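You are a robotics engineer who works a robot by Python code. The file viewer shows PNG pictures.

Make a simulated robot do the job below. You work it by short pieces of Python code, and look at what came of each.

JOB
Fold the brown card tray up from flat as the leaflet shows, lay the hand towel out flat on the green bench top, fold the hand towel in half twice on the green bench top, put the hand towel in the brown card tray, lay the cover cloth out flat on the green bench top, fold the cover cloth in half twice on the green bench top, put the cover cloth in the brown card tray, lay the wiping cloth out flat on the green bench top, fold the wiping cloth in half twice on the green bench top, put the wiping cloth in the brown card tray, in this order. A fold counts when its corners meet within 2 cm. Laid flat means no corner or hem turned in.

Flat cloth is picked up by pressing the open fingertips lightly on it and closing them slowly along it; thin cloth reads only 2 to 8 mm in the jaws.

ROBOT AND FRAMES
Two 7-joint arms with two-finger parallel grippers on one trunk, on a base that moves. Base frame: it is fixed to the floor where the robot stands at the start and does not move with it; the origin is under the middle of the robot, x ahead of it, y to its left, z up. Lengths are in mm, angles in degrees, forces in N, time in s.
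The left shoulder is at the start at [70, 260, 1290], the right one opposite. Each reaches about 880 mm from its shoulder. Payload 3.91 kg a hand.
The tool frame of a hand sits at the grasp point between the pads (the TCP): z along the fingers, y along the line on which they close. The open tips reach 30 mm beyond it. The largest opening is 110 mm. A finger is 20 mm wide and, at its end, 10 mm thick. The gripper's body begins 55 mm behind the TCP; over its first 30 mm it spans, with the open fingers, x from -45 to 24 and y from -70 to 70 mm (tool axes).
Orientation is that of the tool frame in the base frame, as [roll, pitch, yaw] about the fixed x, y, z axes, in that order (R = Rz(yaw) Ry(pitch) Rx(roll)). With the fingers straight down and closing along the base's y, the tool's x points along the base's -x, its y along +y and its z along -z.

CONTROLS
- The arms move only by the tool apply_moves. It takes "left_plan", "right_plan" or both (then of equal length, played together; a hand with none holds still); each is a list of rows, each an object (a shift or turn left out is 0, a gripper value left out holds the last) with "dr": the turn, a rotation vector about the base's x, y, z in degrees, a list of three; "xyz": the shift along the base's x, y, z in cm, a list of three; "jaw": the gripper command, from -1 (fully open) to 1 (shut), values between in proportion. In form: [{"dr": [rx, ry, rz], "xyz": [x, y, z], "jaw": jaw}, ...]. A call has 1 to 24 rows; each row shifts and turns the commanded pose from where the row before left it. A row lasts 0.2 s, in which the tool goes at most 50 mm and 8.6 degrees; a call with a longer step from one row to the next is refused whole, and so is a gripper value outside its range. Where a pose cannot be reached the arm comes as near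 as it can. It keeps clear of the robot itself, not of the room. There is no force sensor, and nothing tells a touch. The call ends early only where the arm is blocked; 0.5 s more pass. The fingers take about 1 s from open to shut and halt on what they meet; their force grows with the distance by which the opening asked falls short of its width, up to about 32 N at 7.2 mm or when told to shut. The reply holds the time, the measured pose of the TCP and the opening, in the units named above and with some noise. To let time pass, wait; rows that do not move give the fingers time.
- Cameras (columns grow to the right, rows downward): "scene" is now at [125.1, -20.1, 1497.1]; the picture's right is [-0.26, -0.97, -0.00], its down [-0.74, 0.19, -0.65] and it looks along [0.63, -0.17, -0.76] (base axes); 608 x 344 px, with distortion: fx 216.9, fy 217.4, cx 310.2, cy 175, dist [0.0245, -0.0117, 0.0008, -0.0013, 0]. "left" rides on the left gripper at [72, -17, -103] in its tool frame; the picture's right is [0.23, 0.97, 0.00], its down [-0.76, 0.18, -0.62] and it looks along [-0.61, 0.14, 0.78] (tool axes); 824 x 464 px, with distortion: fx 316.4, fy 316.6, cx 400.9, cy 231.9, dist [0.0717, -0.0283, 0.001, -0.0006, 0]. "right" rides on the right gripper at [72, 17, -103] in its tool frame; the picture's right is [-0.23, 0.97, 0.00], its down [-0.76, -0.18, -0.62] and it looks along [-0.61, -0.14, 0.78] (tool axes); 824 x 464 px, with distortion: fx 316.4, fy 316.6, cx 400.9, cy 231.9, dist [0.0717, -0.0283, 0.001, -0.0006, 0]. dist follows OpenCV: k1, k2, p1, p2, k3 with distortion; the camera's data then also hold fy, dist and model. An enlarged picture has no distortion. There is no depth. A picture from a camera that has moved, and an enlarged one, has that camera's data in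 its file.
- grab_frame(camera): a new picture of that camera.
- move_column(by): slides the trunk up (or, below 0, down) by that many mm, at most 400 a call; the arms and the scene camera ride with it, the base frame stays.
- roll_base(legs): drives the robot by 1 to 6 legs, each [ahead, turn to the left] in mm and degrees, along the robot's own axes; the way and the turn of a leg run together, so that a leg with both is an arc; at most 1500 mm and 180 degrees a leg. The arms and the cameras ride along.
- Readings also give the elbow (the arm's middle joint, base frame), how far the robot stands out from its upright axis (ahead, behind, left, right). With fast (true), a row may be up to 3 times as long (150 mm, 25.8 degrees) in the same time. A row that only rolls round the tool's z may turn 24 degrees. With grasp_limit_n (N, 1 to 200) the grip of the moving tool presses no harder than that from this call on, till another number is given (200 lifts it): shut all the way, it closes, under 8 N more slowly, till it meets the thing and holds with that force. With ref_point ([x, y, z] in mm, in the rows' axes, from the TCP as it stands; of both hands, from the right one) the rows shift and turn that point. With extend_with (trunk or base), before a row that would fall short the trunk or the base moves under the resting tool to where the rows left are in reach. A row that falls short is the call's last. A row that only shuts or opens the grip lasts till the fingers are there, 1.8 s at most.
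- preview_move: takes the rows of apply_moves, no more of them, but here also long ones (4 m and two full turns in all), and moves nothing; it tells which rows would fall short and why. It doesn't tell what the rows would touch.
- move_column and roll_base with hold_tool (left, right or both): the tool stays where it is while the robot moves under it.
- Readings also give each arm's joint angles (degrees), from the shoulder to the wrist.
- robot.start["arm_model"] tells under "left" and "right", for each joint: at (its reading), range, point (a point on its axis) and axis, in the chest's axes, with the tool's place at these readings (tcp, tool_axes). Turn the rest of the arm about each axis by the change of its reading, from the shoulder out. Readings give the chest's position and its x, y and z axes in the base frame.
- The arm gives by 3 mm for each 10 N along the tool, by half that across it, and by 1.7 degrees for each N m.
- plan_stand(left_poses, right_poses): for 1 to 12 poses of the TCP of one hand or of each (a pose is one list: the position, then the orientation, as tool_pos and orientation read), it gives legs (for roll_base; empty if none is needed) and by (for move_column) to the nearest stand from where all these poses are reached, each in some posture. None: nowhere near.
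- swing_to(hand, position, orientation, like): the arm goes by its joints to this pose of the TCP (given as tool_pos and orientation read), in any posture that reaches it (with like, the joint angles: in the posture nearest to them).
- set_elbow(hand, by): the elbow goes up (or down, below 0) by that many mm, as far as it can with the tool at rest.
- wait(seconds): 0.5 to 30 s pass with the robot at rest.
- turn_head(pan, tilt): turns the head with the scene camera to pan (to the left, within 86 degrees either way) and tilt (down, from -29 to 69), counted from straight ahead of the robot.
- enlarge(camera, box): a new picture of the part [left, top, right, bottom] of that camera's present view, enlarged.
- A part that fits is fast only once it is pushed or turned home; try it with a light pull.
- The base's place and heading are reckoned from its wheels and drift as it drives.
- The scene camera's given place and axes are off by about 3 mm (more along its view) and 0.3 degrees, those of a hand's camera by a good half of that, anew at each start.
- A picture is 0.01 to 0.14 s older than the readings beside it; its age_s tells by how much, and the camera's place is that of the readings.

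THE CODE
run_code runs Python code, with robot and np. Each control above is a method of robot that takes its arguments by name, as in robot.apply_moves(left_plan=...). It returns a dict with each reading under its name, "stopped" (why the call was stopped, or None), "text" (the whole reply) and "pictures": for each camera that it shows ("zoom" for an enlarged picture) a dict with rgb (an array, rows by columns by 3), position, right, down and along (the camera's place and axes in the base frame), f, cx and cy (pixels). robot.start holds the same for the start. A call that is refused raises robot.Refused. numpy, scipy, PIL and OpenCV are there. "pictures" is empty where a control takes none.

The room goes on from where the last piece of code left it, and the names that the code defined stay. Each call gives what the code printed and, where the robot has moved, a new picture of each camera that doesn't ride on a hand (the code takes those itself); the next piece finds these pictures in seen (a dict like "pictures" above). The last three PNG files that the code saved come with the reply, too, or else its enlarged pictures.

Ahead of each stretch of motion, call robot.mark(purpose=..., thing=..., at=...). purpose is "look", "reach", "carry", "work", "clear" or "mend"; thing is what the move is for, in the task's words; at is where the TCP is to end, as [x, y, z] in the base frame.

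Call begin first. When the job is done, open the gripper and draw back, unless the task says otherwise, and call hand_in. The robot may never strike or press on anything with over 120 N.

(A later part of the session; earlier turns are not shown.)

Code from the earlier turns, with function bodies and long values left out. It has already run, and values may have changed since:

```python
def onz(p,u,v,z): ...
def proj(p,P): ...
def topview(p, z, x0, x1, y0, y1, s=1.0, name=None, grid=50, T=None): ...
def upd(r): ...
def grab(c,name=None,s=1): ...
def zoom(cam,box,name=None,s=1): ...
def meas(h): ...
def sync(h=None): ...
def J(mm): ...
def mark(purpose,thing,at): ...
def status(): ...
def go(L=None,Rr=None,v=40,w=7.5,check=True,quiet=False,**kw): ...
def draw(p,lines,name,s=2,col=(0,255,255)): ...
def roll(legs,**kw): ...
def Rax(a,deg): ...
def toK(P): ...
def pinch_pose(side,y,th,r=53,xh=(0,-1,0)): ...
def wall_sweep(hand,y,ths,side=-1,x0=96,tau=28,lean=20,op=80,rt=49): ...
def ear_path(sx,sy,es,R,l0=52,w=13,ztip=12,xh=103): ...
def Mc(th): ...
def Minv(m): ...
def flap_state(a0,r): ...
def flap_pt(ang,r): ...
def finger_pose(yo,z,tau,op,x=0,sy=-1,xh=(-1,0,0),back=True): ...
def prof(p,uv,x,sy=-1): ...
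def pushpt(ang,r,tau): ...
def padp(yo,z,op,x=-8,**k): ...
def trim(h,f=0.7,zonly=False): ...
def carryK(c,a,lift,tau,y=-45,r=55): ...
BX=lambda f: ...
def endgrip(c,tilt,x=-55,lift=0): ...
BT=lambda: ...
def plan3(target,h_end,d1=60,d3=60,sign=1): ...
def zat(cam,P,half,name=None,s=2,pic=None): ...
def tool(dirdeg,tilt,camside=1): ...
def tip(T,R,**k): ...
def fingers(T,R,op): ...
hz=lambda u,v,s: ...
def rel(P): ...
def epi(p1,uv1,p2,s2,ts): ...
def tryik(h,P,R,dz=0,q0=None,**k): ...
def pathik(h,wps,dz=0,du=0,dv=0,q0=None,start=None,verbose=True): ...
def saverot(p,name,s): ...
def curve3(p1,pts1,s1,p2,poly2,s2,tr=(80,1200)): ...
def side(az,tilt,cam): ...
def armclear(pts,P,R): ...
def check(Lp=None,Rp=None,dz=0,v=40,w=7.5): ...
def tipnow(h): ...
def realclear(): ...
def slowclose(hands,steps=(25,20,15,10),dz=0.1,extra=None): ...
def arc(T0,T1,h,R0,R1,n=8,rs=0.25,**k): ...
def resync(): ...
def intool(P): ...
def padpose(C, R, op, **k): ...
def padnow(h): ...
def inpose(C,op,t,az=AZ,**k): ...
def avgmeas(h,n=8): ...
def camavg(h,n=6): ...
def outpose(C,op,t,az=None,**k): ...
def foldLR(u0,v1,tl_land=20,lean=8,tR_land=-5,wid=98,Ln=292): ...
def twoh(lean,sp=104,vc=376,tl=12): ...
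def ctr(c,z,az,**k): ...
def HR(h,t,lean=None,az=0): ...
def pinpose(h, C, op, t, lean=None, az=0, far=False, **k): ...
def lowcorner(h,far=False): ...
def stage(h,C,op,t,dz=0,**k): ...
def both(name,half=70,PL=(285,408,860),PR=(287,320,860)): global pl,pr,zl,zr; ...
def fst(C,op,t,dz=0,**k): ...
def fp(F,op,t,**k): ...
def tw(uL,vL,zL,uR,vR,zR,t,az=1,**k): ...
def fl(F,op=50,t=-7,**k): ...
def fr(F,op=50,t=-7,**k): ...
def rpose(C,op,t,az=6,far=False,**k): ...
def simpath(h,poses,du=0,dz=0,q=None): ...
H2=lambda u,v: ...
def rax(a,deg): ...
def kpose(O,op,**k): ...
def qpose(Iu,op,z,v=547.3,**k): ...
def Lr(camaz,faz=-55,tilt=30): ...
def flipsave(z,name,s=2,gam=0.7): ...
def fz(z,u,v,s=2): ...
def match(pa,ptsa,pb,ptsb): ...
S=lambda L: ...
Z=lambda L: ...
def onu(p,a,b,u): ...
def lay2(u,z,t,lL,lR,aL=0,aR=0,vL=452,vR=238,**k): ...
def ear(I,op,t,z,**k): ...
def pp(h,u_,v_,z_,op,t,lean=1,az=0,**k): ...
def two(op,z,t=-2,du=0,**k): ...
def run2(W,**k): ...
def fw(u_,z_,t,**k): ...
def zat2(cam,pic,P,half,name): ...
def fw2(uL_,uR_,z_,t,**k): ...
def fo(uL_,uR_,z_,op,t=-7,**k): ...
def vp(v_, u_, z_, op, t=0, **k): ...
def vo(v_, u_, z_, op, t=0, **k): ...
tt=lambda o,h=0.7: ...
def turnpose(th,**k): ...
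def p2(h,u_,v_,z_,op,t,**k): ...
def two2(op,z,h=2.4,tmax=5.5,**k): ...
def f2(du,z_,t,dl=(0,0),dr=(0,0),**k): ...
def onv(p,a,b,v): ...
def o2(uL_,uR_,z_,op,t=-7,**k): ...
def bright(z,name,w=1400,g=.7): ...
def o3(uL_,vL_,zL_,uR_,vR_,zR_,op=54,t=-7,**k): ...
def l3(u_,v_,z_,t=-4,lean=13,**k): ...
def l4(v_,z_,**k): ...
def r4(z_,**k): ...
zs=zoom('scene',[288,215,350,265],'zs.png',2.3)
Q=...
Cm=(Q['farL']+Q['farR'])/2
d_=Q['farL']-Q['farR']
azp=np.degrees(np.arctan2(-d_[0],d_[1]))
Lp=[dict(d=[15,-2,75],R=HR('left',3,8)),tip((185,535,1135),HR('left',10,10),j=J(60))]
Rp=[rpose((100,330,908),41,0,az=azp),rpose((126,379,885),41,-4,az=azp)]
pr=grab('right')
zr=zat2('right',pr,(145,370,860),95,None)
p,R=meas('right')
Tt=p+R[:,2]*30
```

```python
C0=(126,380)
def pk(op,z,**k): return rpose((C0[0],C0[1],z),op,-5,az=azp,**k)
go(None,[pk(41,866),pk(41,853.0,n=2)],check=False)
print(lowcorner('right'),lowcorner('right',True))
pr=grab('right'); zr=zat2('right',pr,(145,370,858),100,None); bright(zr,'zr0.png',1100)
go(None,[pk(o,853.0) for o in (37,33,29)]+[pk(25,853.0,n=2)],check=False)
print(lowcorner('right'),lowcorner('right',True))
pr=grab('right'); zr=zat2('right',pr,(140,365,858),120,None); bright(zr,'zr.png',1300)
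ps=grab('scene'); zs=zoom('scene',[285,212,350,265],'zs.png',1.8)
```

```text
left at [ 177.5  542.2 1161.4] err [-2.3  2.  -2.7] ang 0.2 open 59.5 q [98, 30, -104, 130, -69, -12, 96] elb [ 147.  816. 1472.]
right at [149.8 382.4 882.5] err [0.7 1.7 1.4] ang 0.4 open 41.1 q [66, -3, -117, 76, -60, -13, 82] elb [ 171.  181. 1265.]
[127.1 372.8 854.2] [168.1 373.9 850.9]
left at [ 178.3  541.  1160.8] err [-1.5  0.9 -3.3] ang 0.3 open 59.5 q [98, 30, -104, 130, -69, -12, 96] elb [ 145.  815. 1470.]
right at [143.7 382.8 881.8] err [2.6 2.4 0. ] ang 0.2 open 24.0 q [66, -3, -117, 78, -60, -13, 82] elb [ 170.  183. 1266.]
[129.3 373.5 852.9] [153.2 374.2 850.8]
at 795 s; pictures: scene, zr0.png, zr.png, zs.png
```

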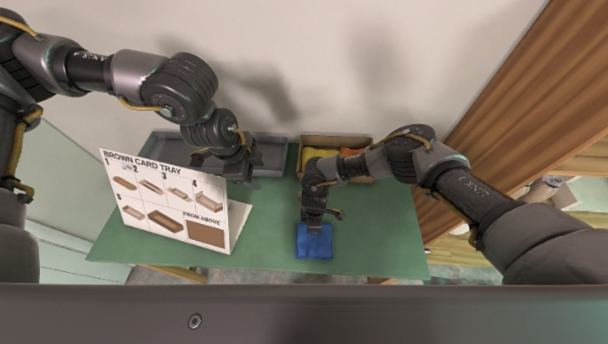

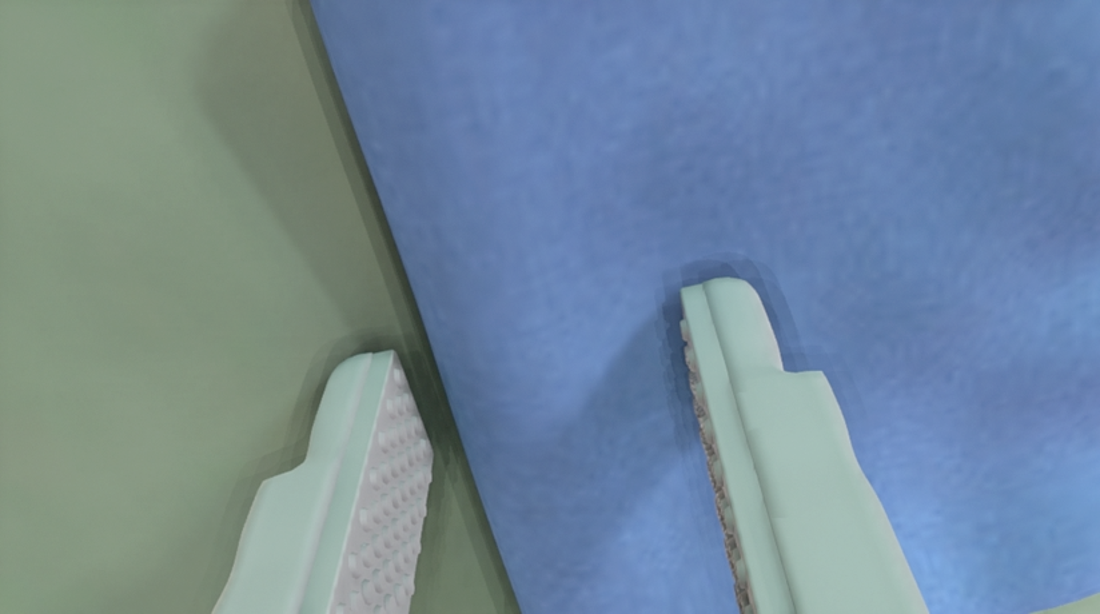

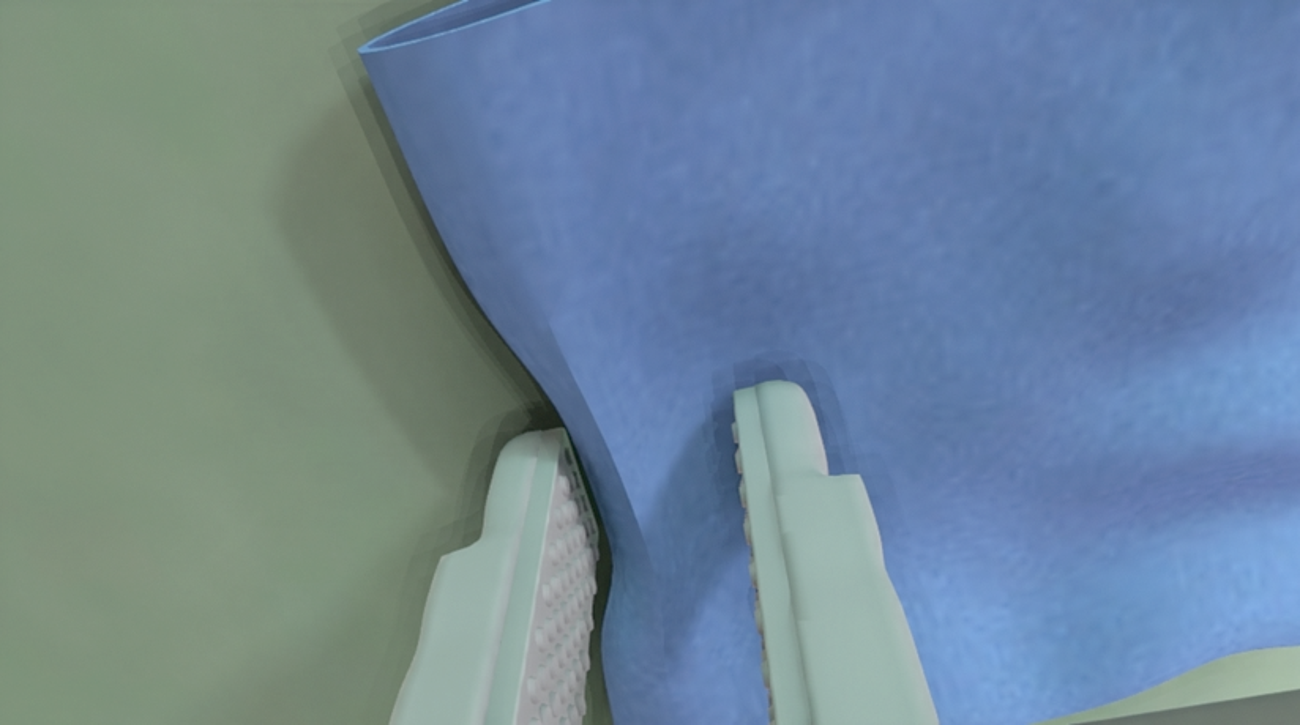

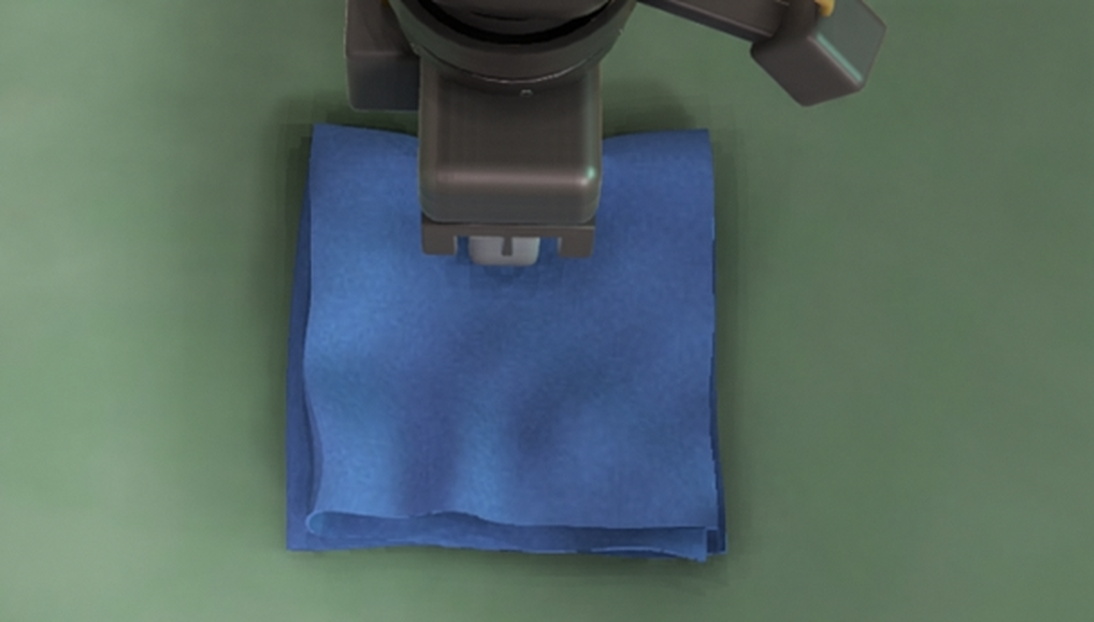

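```python
go(None,[pk(o,851.8) for o in (21,17,13,9)]+[pk(6,852.3,j=1,n=3)],check=False)
pr=grab('right'); zr=zat2('right',pr,(135,368,858),120,None); bright(zr,'zr0.png',1100)
mark('carry','wiping cloth',(250,362,1085))
go(None,[rpose((C0[0]-4,C0[1]+1,868),6,-2,az=azp,j=1,v=10),rpose((C0[0]-16,C0[1]+1,892),6,2,az=azp,j=1,v=14)],check=False)
pr=grab('right'); zr=zat2('right',pr,tipnow('right')+[0,-15,-10],140,None); bright(zr,'zr.png',1300)
ps=grab('scene'); zs=zoom('scene',[285,212,350,265],'zs.png',1.8)
```

```text
left at [ 178.4  541.  1160.8] err [-1.4  0.8 -3.3] ang 0.3 open 59.5 q [98, 30, -104, 130, -69, -12, 96] elb [ 145.  815. 1470.]
right at [133.8 381.1 883.3] err [2.2 0.9 1.4] ang 0.3 open 3.4 q [66, -2, -117, 80, -61, -15, 84] elb [ 169.  176. 1266.]
left at [ 178.2  541.2 1160.9] err [-1.6  1.1 -3.2] ang 0.3 open 59.5 q [98, 30, -104, 129, -69, -12, 96] elb [ 146.  818. 1470.]
right at [113.8 383.8 921.4] err [ 1.9  2.7 -0.7] ang 0.5 open 3.4 q [69, -2, -117, 94, -65, -24, 97] elb [ 177.  175. 1286.]
at 798 s; pictures: scene, zr0.png, zr.png, zs.png
```

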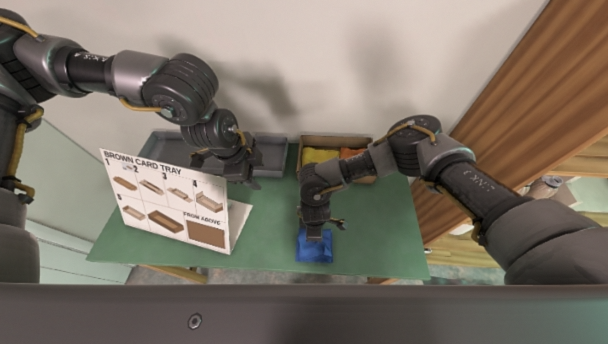

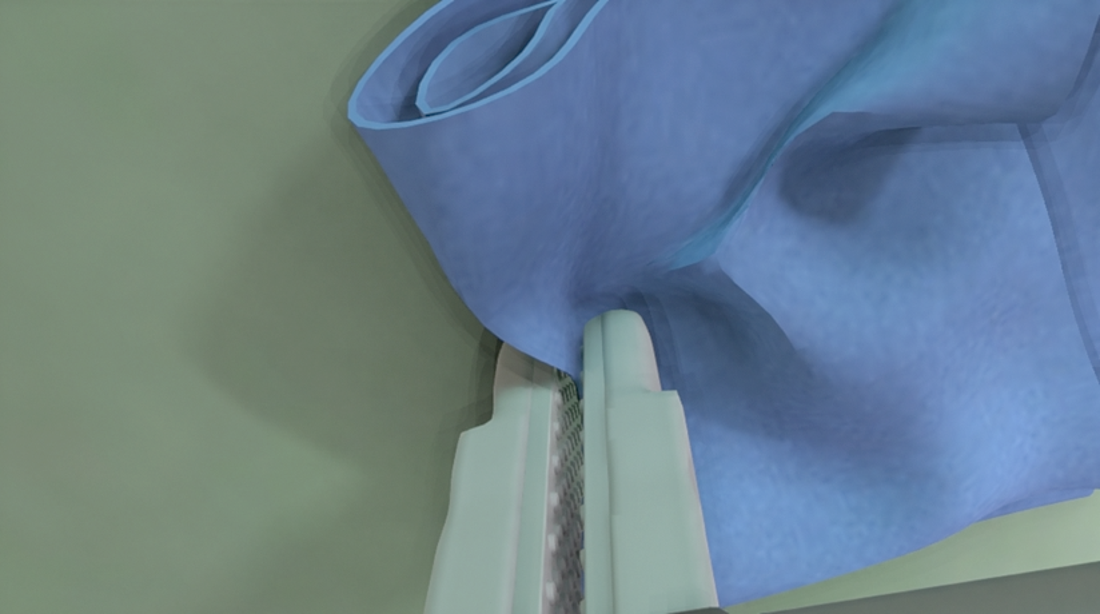

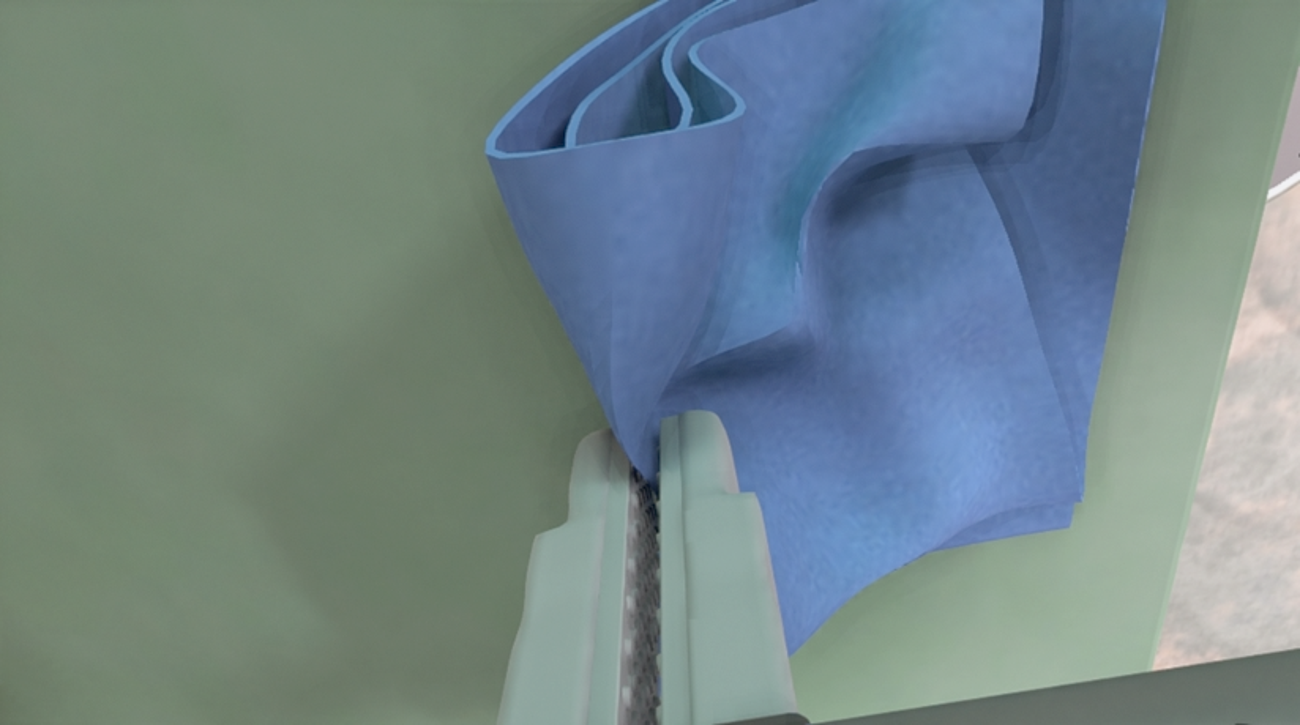

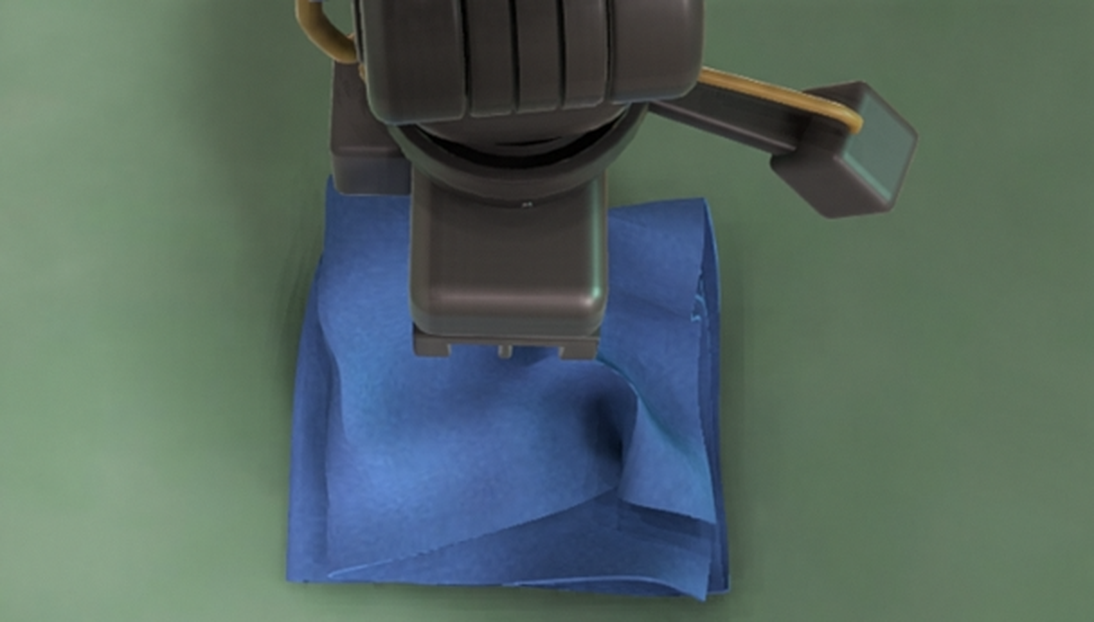

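```python
go(None,[rpose((104,380,925),6,6,az=azp,j=1,v=17),rpose((112,376,965),6,10,az=azp,j=1,v=20),rpose((130,372,990),6,12,az=azp,j=1,v=20)])
pr=grab('right','r.png',1.5)
ps=grab('scene'); c=proj(ps,[(130,372,930)])[0]; zs=zoom('scene',[c[0]-45,c[1]-35,c[0]+45,c[1]+35],'zs.png',2)
pl=grab('left','l.png',1.5)
```

```text
left at [ 178.4  540.9 1160.9] err [-1.4  0.7 -3.2] ang 0.3 open 59.5 q [98, 30, -104, 130, -69, -12, 97] elb [ 144.  813. 1471.]
right at [ 128.2  372.8 1019. ] err [ 1.5  0.8 -1. ] ang 0.4 open 3.4 q [85, -6, -119, 112, -71, -26, 119] elb [ 201.  204. 1382.]
at 801 s; pictures: scene, r.png, zs.png, l.png
```

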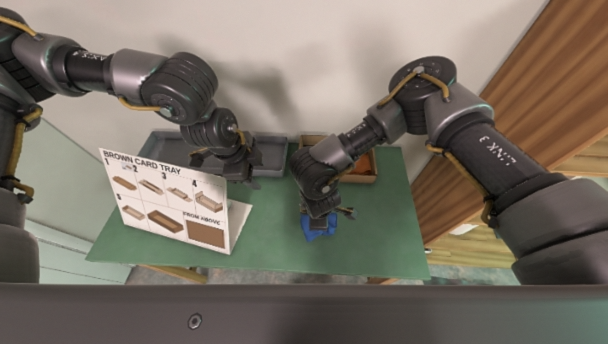

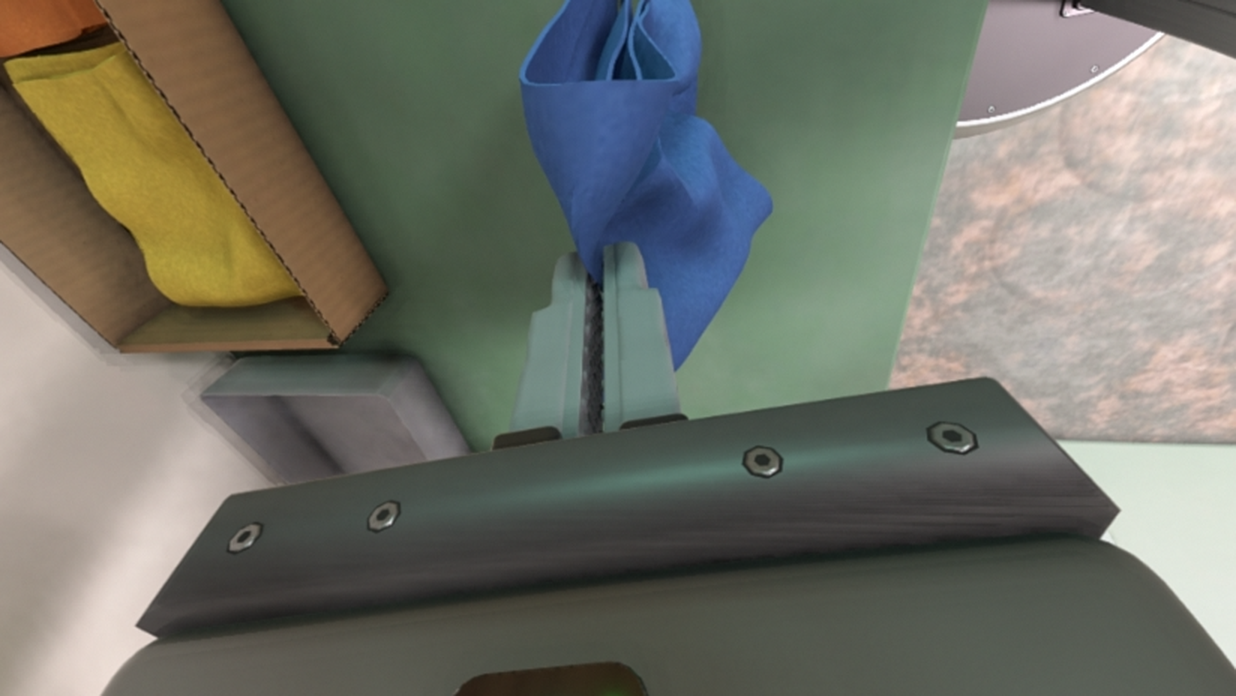

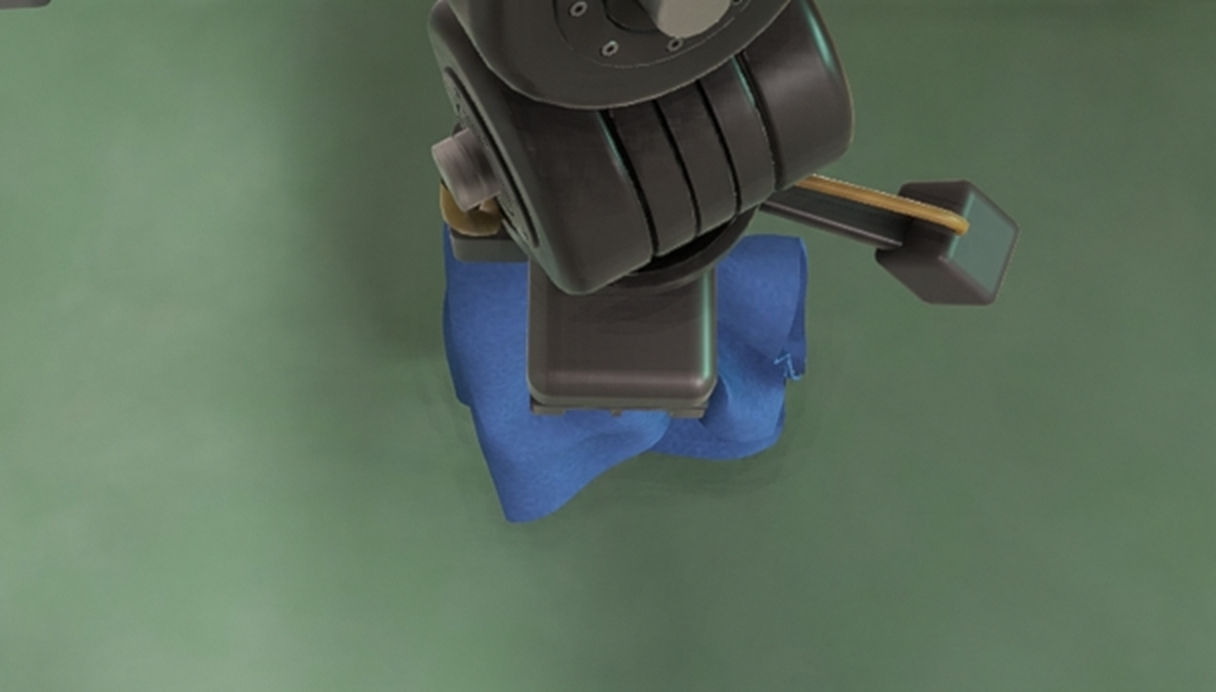

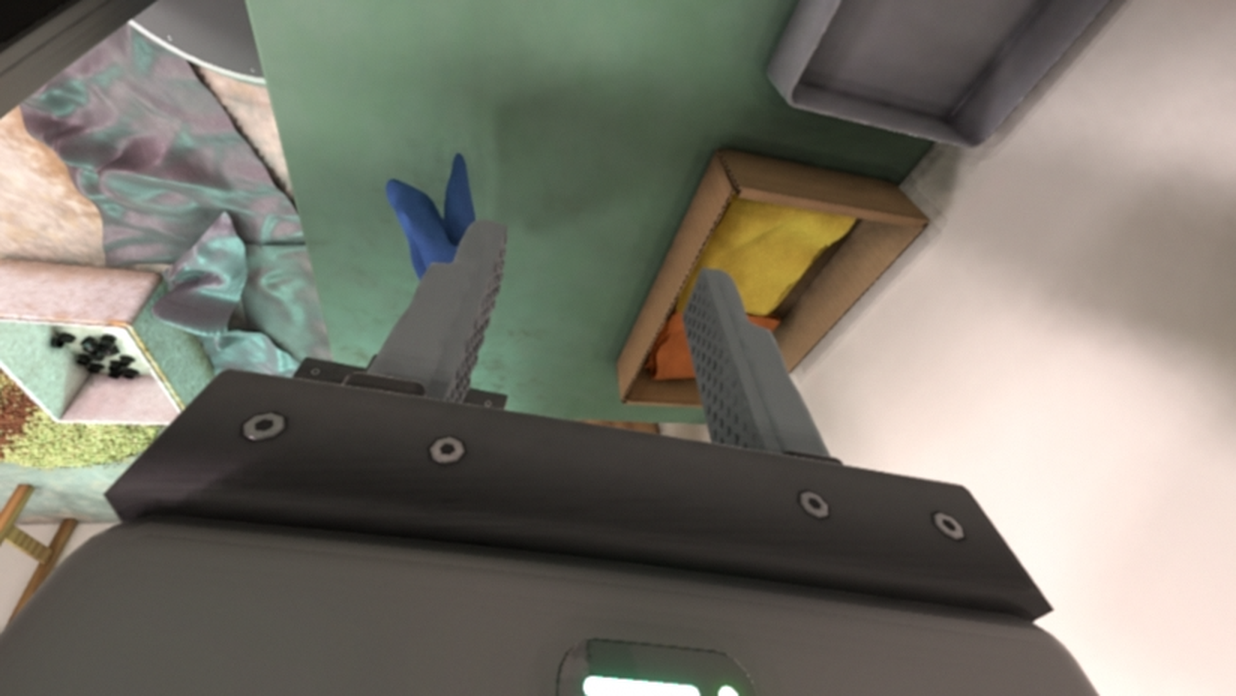

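```python
Rp=[rpose((185,362,1003),6,15,az=1,j=1,v=20)]
check(None,Rp)
go(None,Rp)
roll([[115,0]])
upd(robot.wait(seconds=0.5)); sync(); status(); realclear()
ps=grab('scene'); zs=zoom('scene',[275,130,405,225],'zs.png',2)
pr=grab('right','r.png',1.5)
```

```text
right rows 3 err 0 margin 13 leaf 218 shelf 294 bodyz 1062 q [87, -1, -118, 109, -70, -26, 111] elb [ 207.  174. 1396.]
every row is in reach
left at [ 178.5  540.9 1160.7] err [-1.3  0.8 -3.4] ang 0.3 open 59.5 q [98, 30, -104, 129, -69, -12, 96] elb [ 147.  813. 1473.]
right at [ 182.5  363.6 1033.1] err [2.4 1.7 0.3] ang 0.4 open 3.4 q [88, -2, -119, 108, -68, -25, 111] elb [ 205.  175. 1402.]
None [297.7, 18.4, -11.8] [-133.8  380.8 1432.4]
left at [ 296.8  544.8 1162.2] err [0. 0. 0.] ang 0.0 open 59.5 q [98, 30, -104, 129, -69, -12, 96] elb [ 263.  818. 1471.]
right at [ 298.5  366.2 1031.4] err [0. 0. 0.] ang 0.0 open 3.4 q [88, -2, -119, 108, -68, -25, 111] elb [ 321.  179. 1402.]
left leaf/shelf/bodyz [ 107.  695. 1200.]
right leaf/shelf/bodyz [ 224.  283. 1066.]
at 806 s; pictures: scene, zs.png, r.png
```

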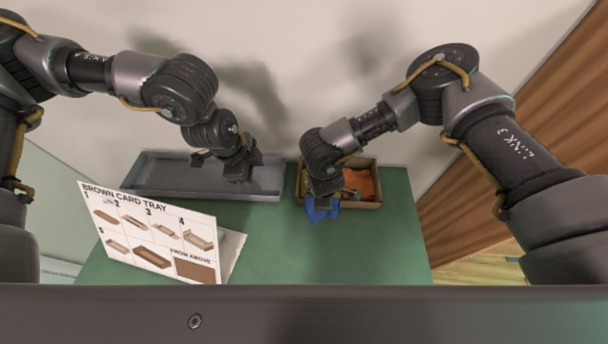

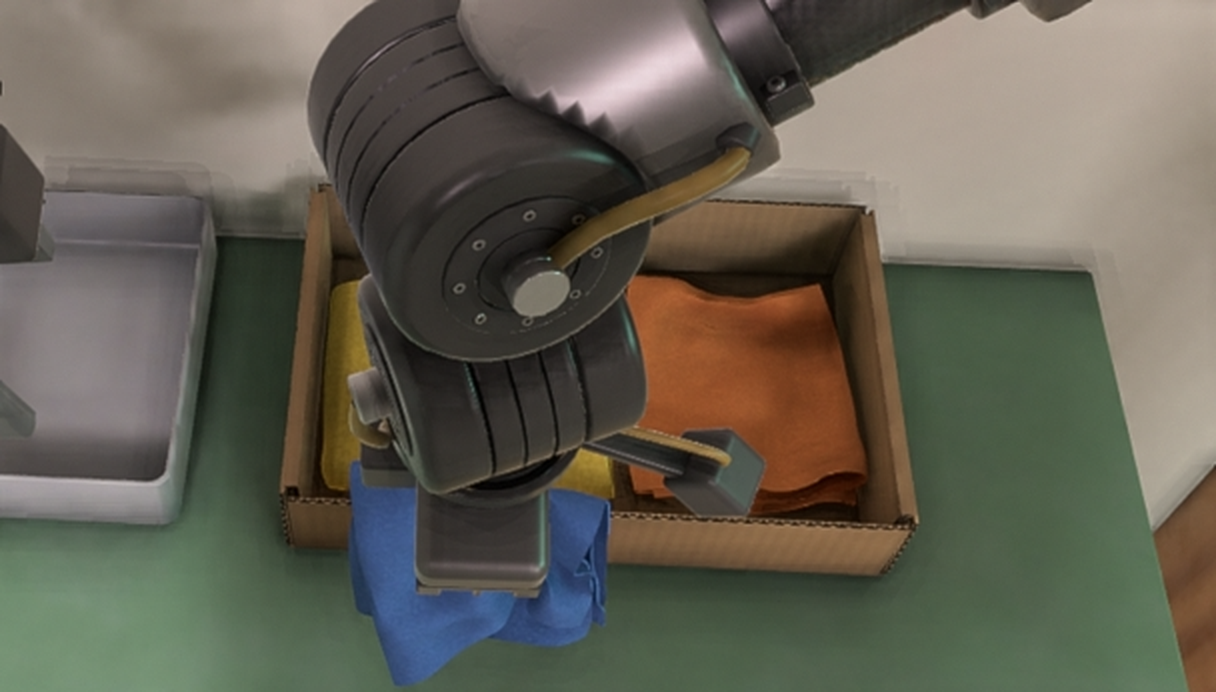

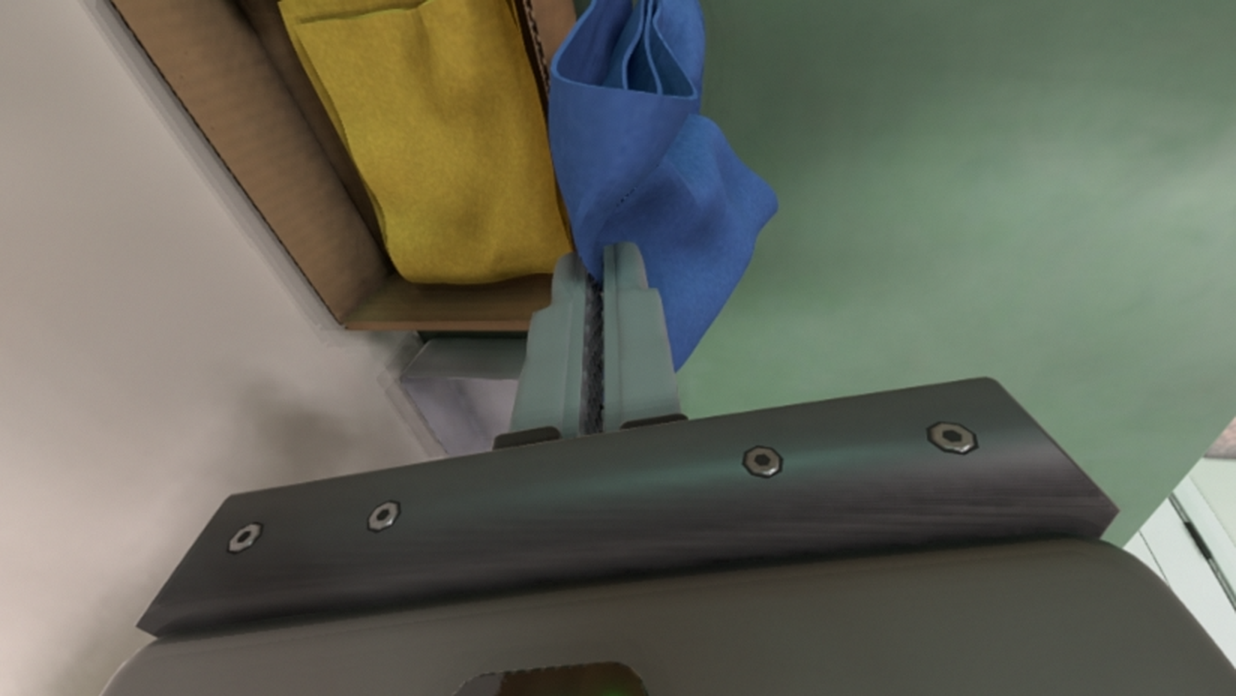

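```python
for n_,q,z in [('nearL top',(290,494),919),('nearR top',(908,521),919),('farL top',(320,190),919),('farR top',(866,210),919),('nearL bot',(290,545),853),('towel L',(326,400),875),('towel nearR',(612,497),872),('towel farL',(335,287),872)]:
    print(n_,onz(zs,*hz(*q,2),z).round())
def tr(u_,z_,t,**k): return rpose((u_,361,z_),6,t,az=0,j=1,**k)
Rp=[tr(335,995,16,v=22),tr(370,975,17,v=22),tr(408,943,19,v=22),tr(442,910,20,v=20),tr(466,889,20,v=16)]
check(None,Rp+[tr(476,880,20)])
```

```text
nearL top [348. 451. 919.]
nearR top [345. 144. 919.]
farL top [541. 449. 919.]
farR top [539. 141. 919.]
nearL bot [351. 455. 853.]
towel L [429. 440. 875.]
towel nearR [377. 284. 872.]
towel farL [507. 440. 872.]
right rows 13 err 0 margin 16 leaf 228 shelf 262 bodyz 937 q [63, 1, -100, 55, -53, -32, 49] elb [ 285.  163. 1258.]
every row is in reach
at 806 s; pictures: scene
```

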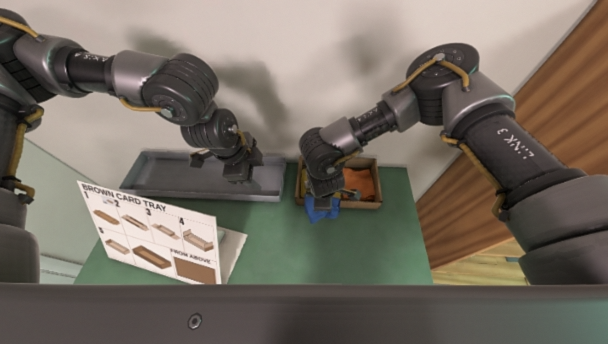

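```python
mark('carry','wiping cloth',(468,361,909))
go(None,Rp); realclear()
ps=grab('scene'); zs=zoom('scene',[285,145,395,215],'zs.png',2)
pr=grab('right','r.png',1.5)
pl=grab('left'); zl=zat2('left',pl,(420,365,885),75,None); bright(zl,'zl.png',1300)
```

```text
left at [ 294.8  544.8 1161.2] err [-2.1 -0.  -1. ] ang 0.0 open 59.5 q [98, 30, -104, 129, -69, -12, 96] elb [ 263.  818. 1471.]
right at [458.4 363.6 921.1] err [-0.1  2.6  2.9] ang 0.1 open 3.4 q [74, -3, -124, 62, -48, -18, 72] elb [ 300.  186. 1314.]
left leaf/shelf/bodyz [ 106.  695. 1199.]
right leaf/shelf/bodyz [296. 288. 949.]
at 809 s; pictures: scene, zs.png, r.png, zl.png
```

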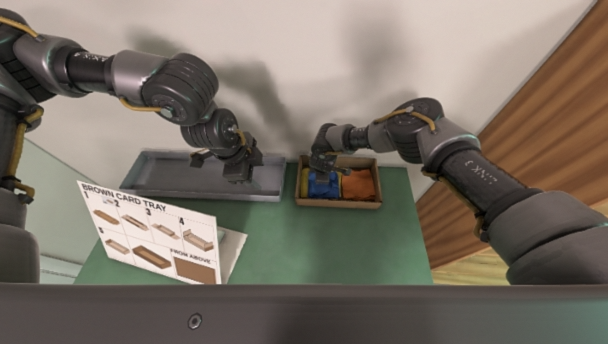

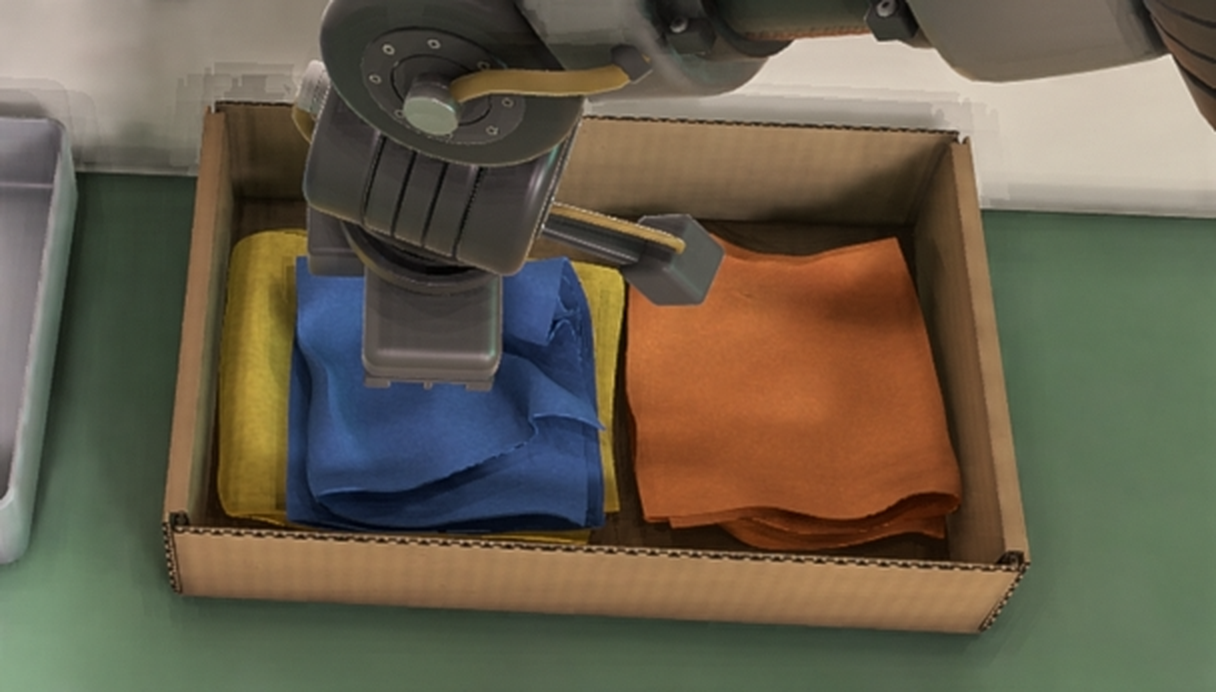

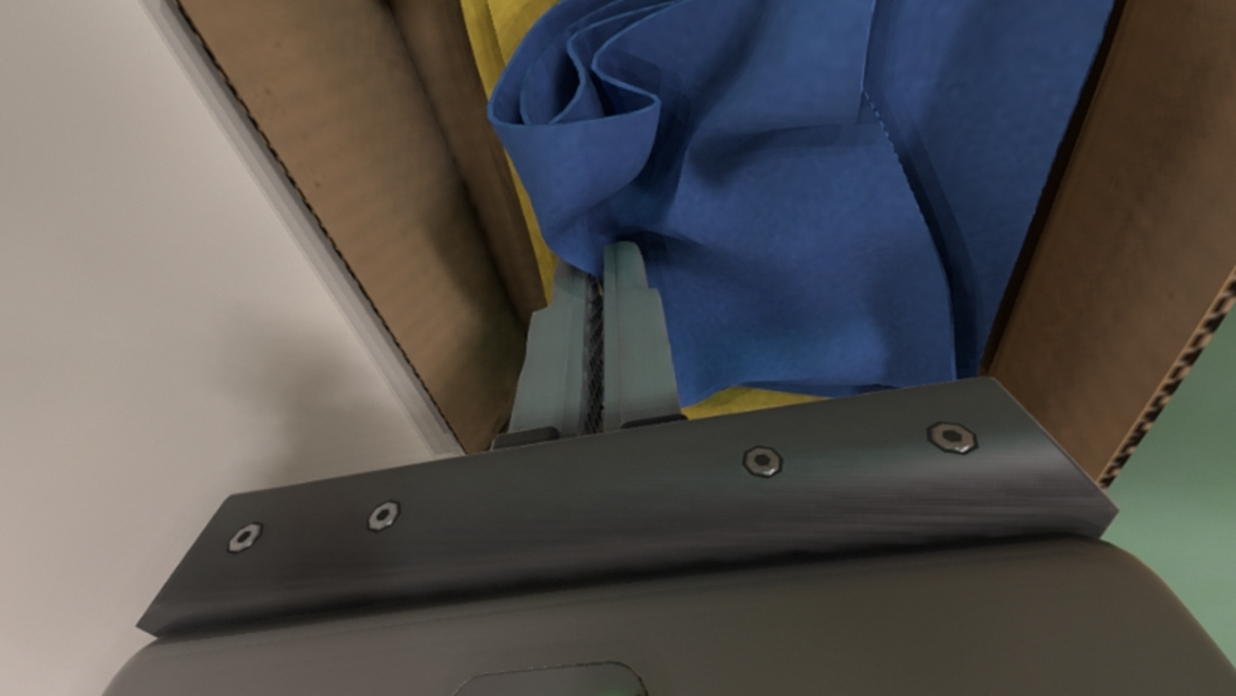

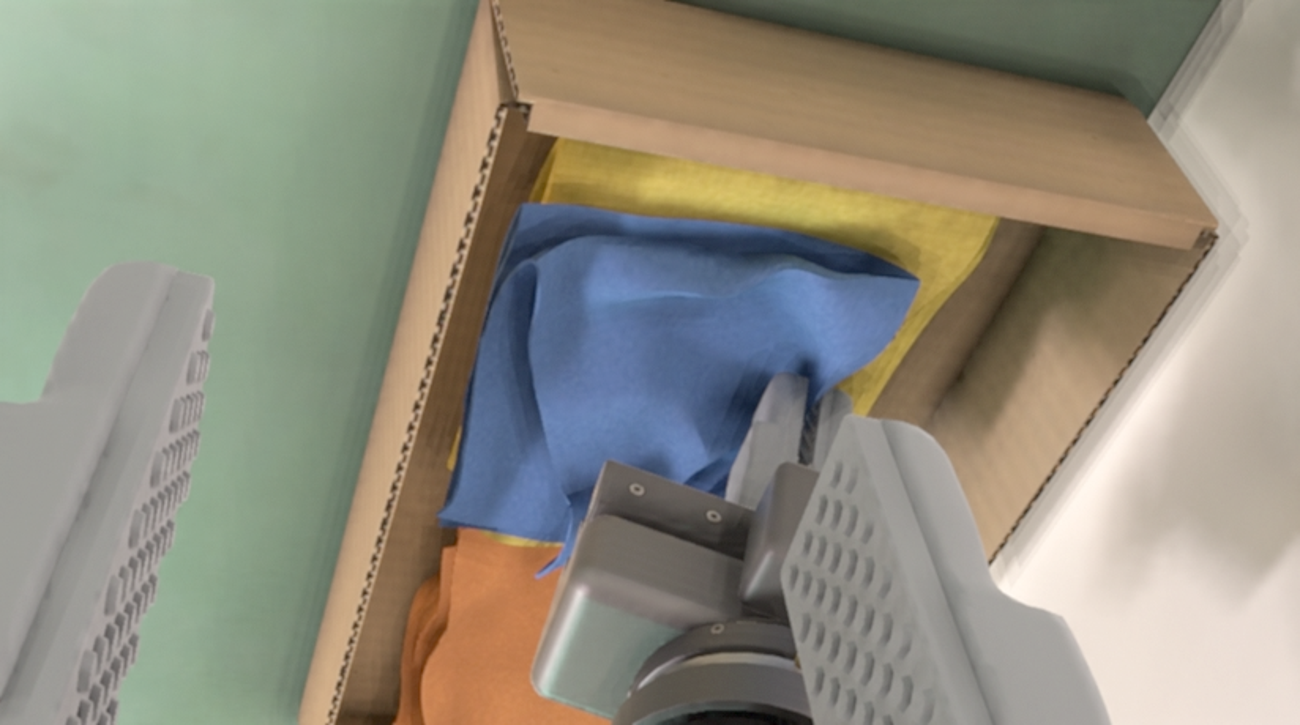

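```python
import time
status()
```

```text
left at [ 294.8  544.8 1161.2] err [-2.1 -0.  -1. ] ang 0.0 open 59.5 q [98, 30, -104, 129, -69, -12, 96] elb [ 263.  818. 1471.]
right at [458.4 363.6 921.1] err [-0.1  2.6  2.9] ang 0.1 open 3.4 q [74, -3, -124, 62, -48, -18, 72] elb [ 300.  186. 1314.]
at 809 s; pictures: none, as the robot has not moved
```

```python
both('b.png',75,(410,350,885),(410,350,885))
bright(zl,'l.png',1200); bright(zr,'r.png',1200)
z=zoom('scene',[285,145,395,215]); bright(z,'s.png',1100)
print(pl['position'],pr['position'])
```

```text
[ 261.3  633.1 1246.1] [ 407.5  292.  1012.1]
at 809 s; pictures: l.png, r.png, s.png
```

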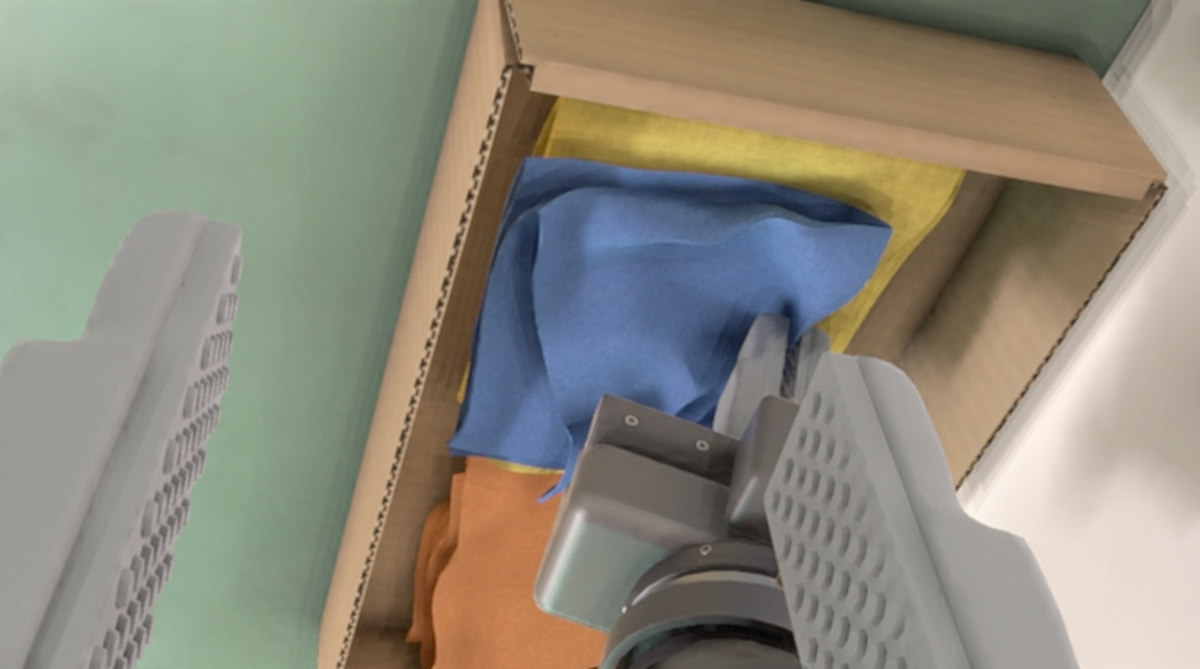

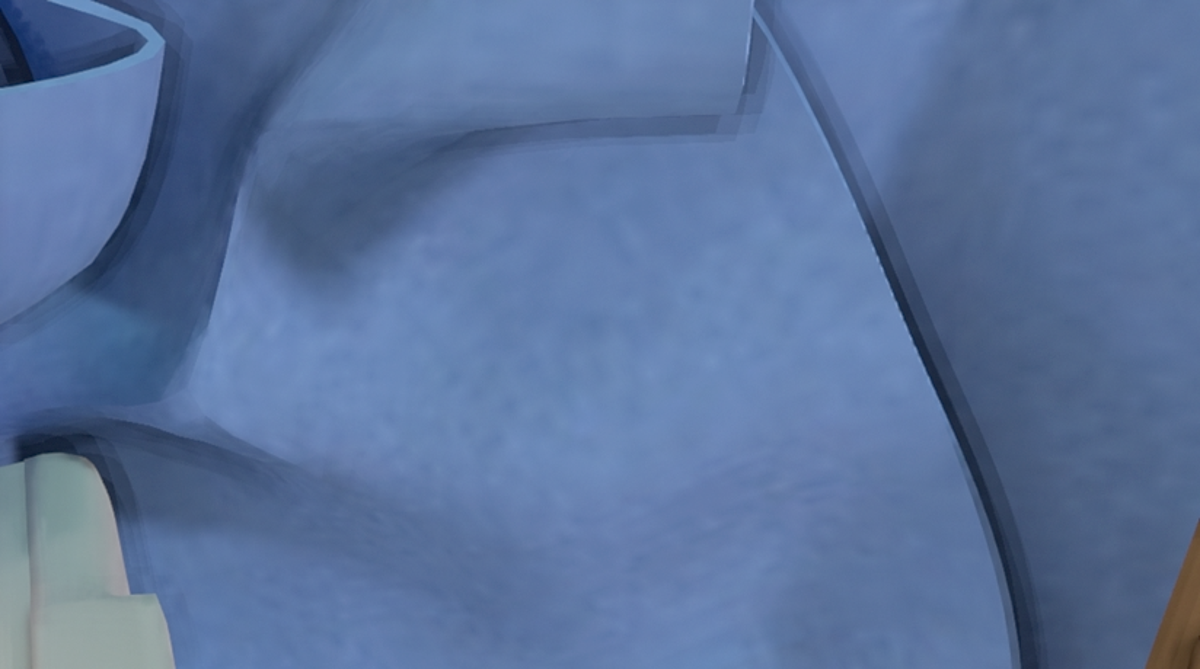

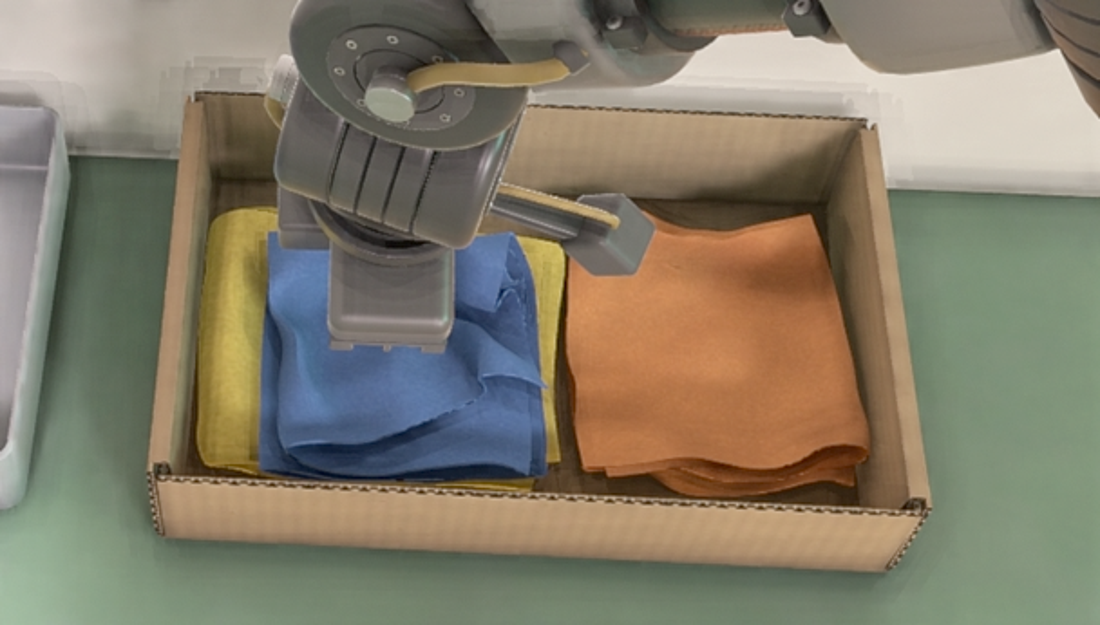

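```python
bright(pr,'r.png',1500)
z=zoom('scene',[308,162,348,198]); bright(z,'s.png',1000)
z2=zoom('right',[200,0,620,236]); bright(z2,'r2.png',1400)
```

```text
at 809 s; pictures: r.png, s.png, r2.png
```

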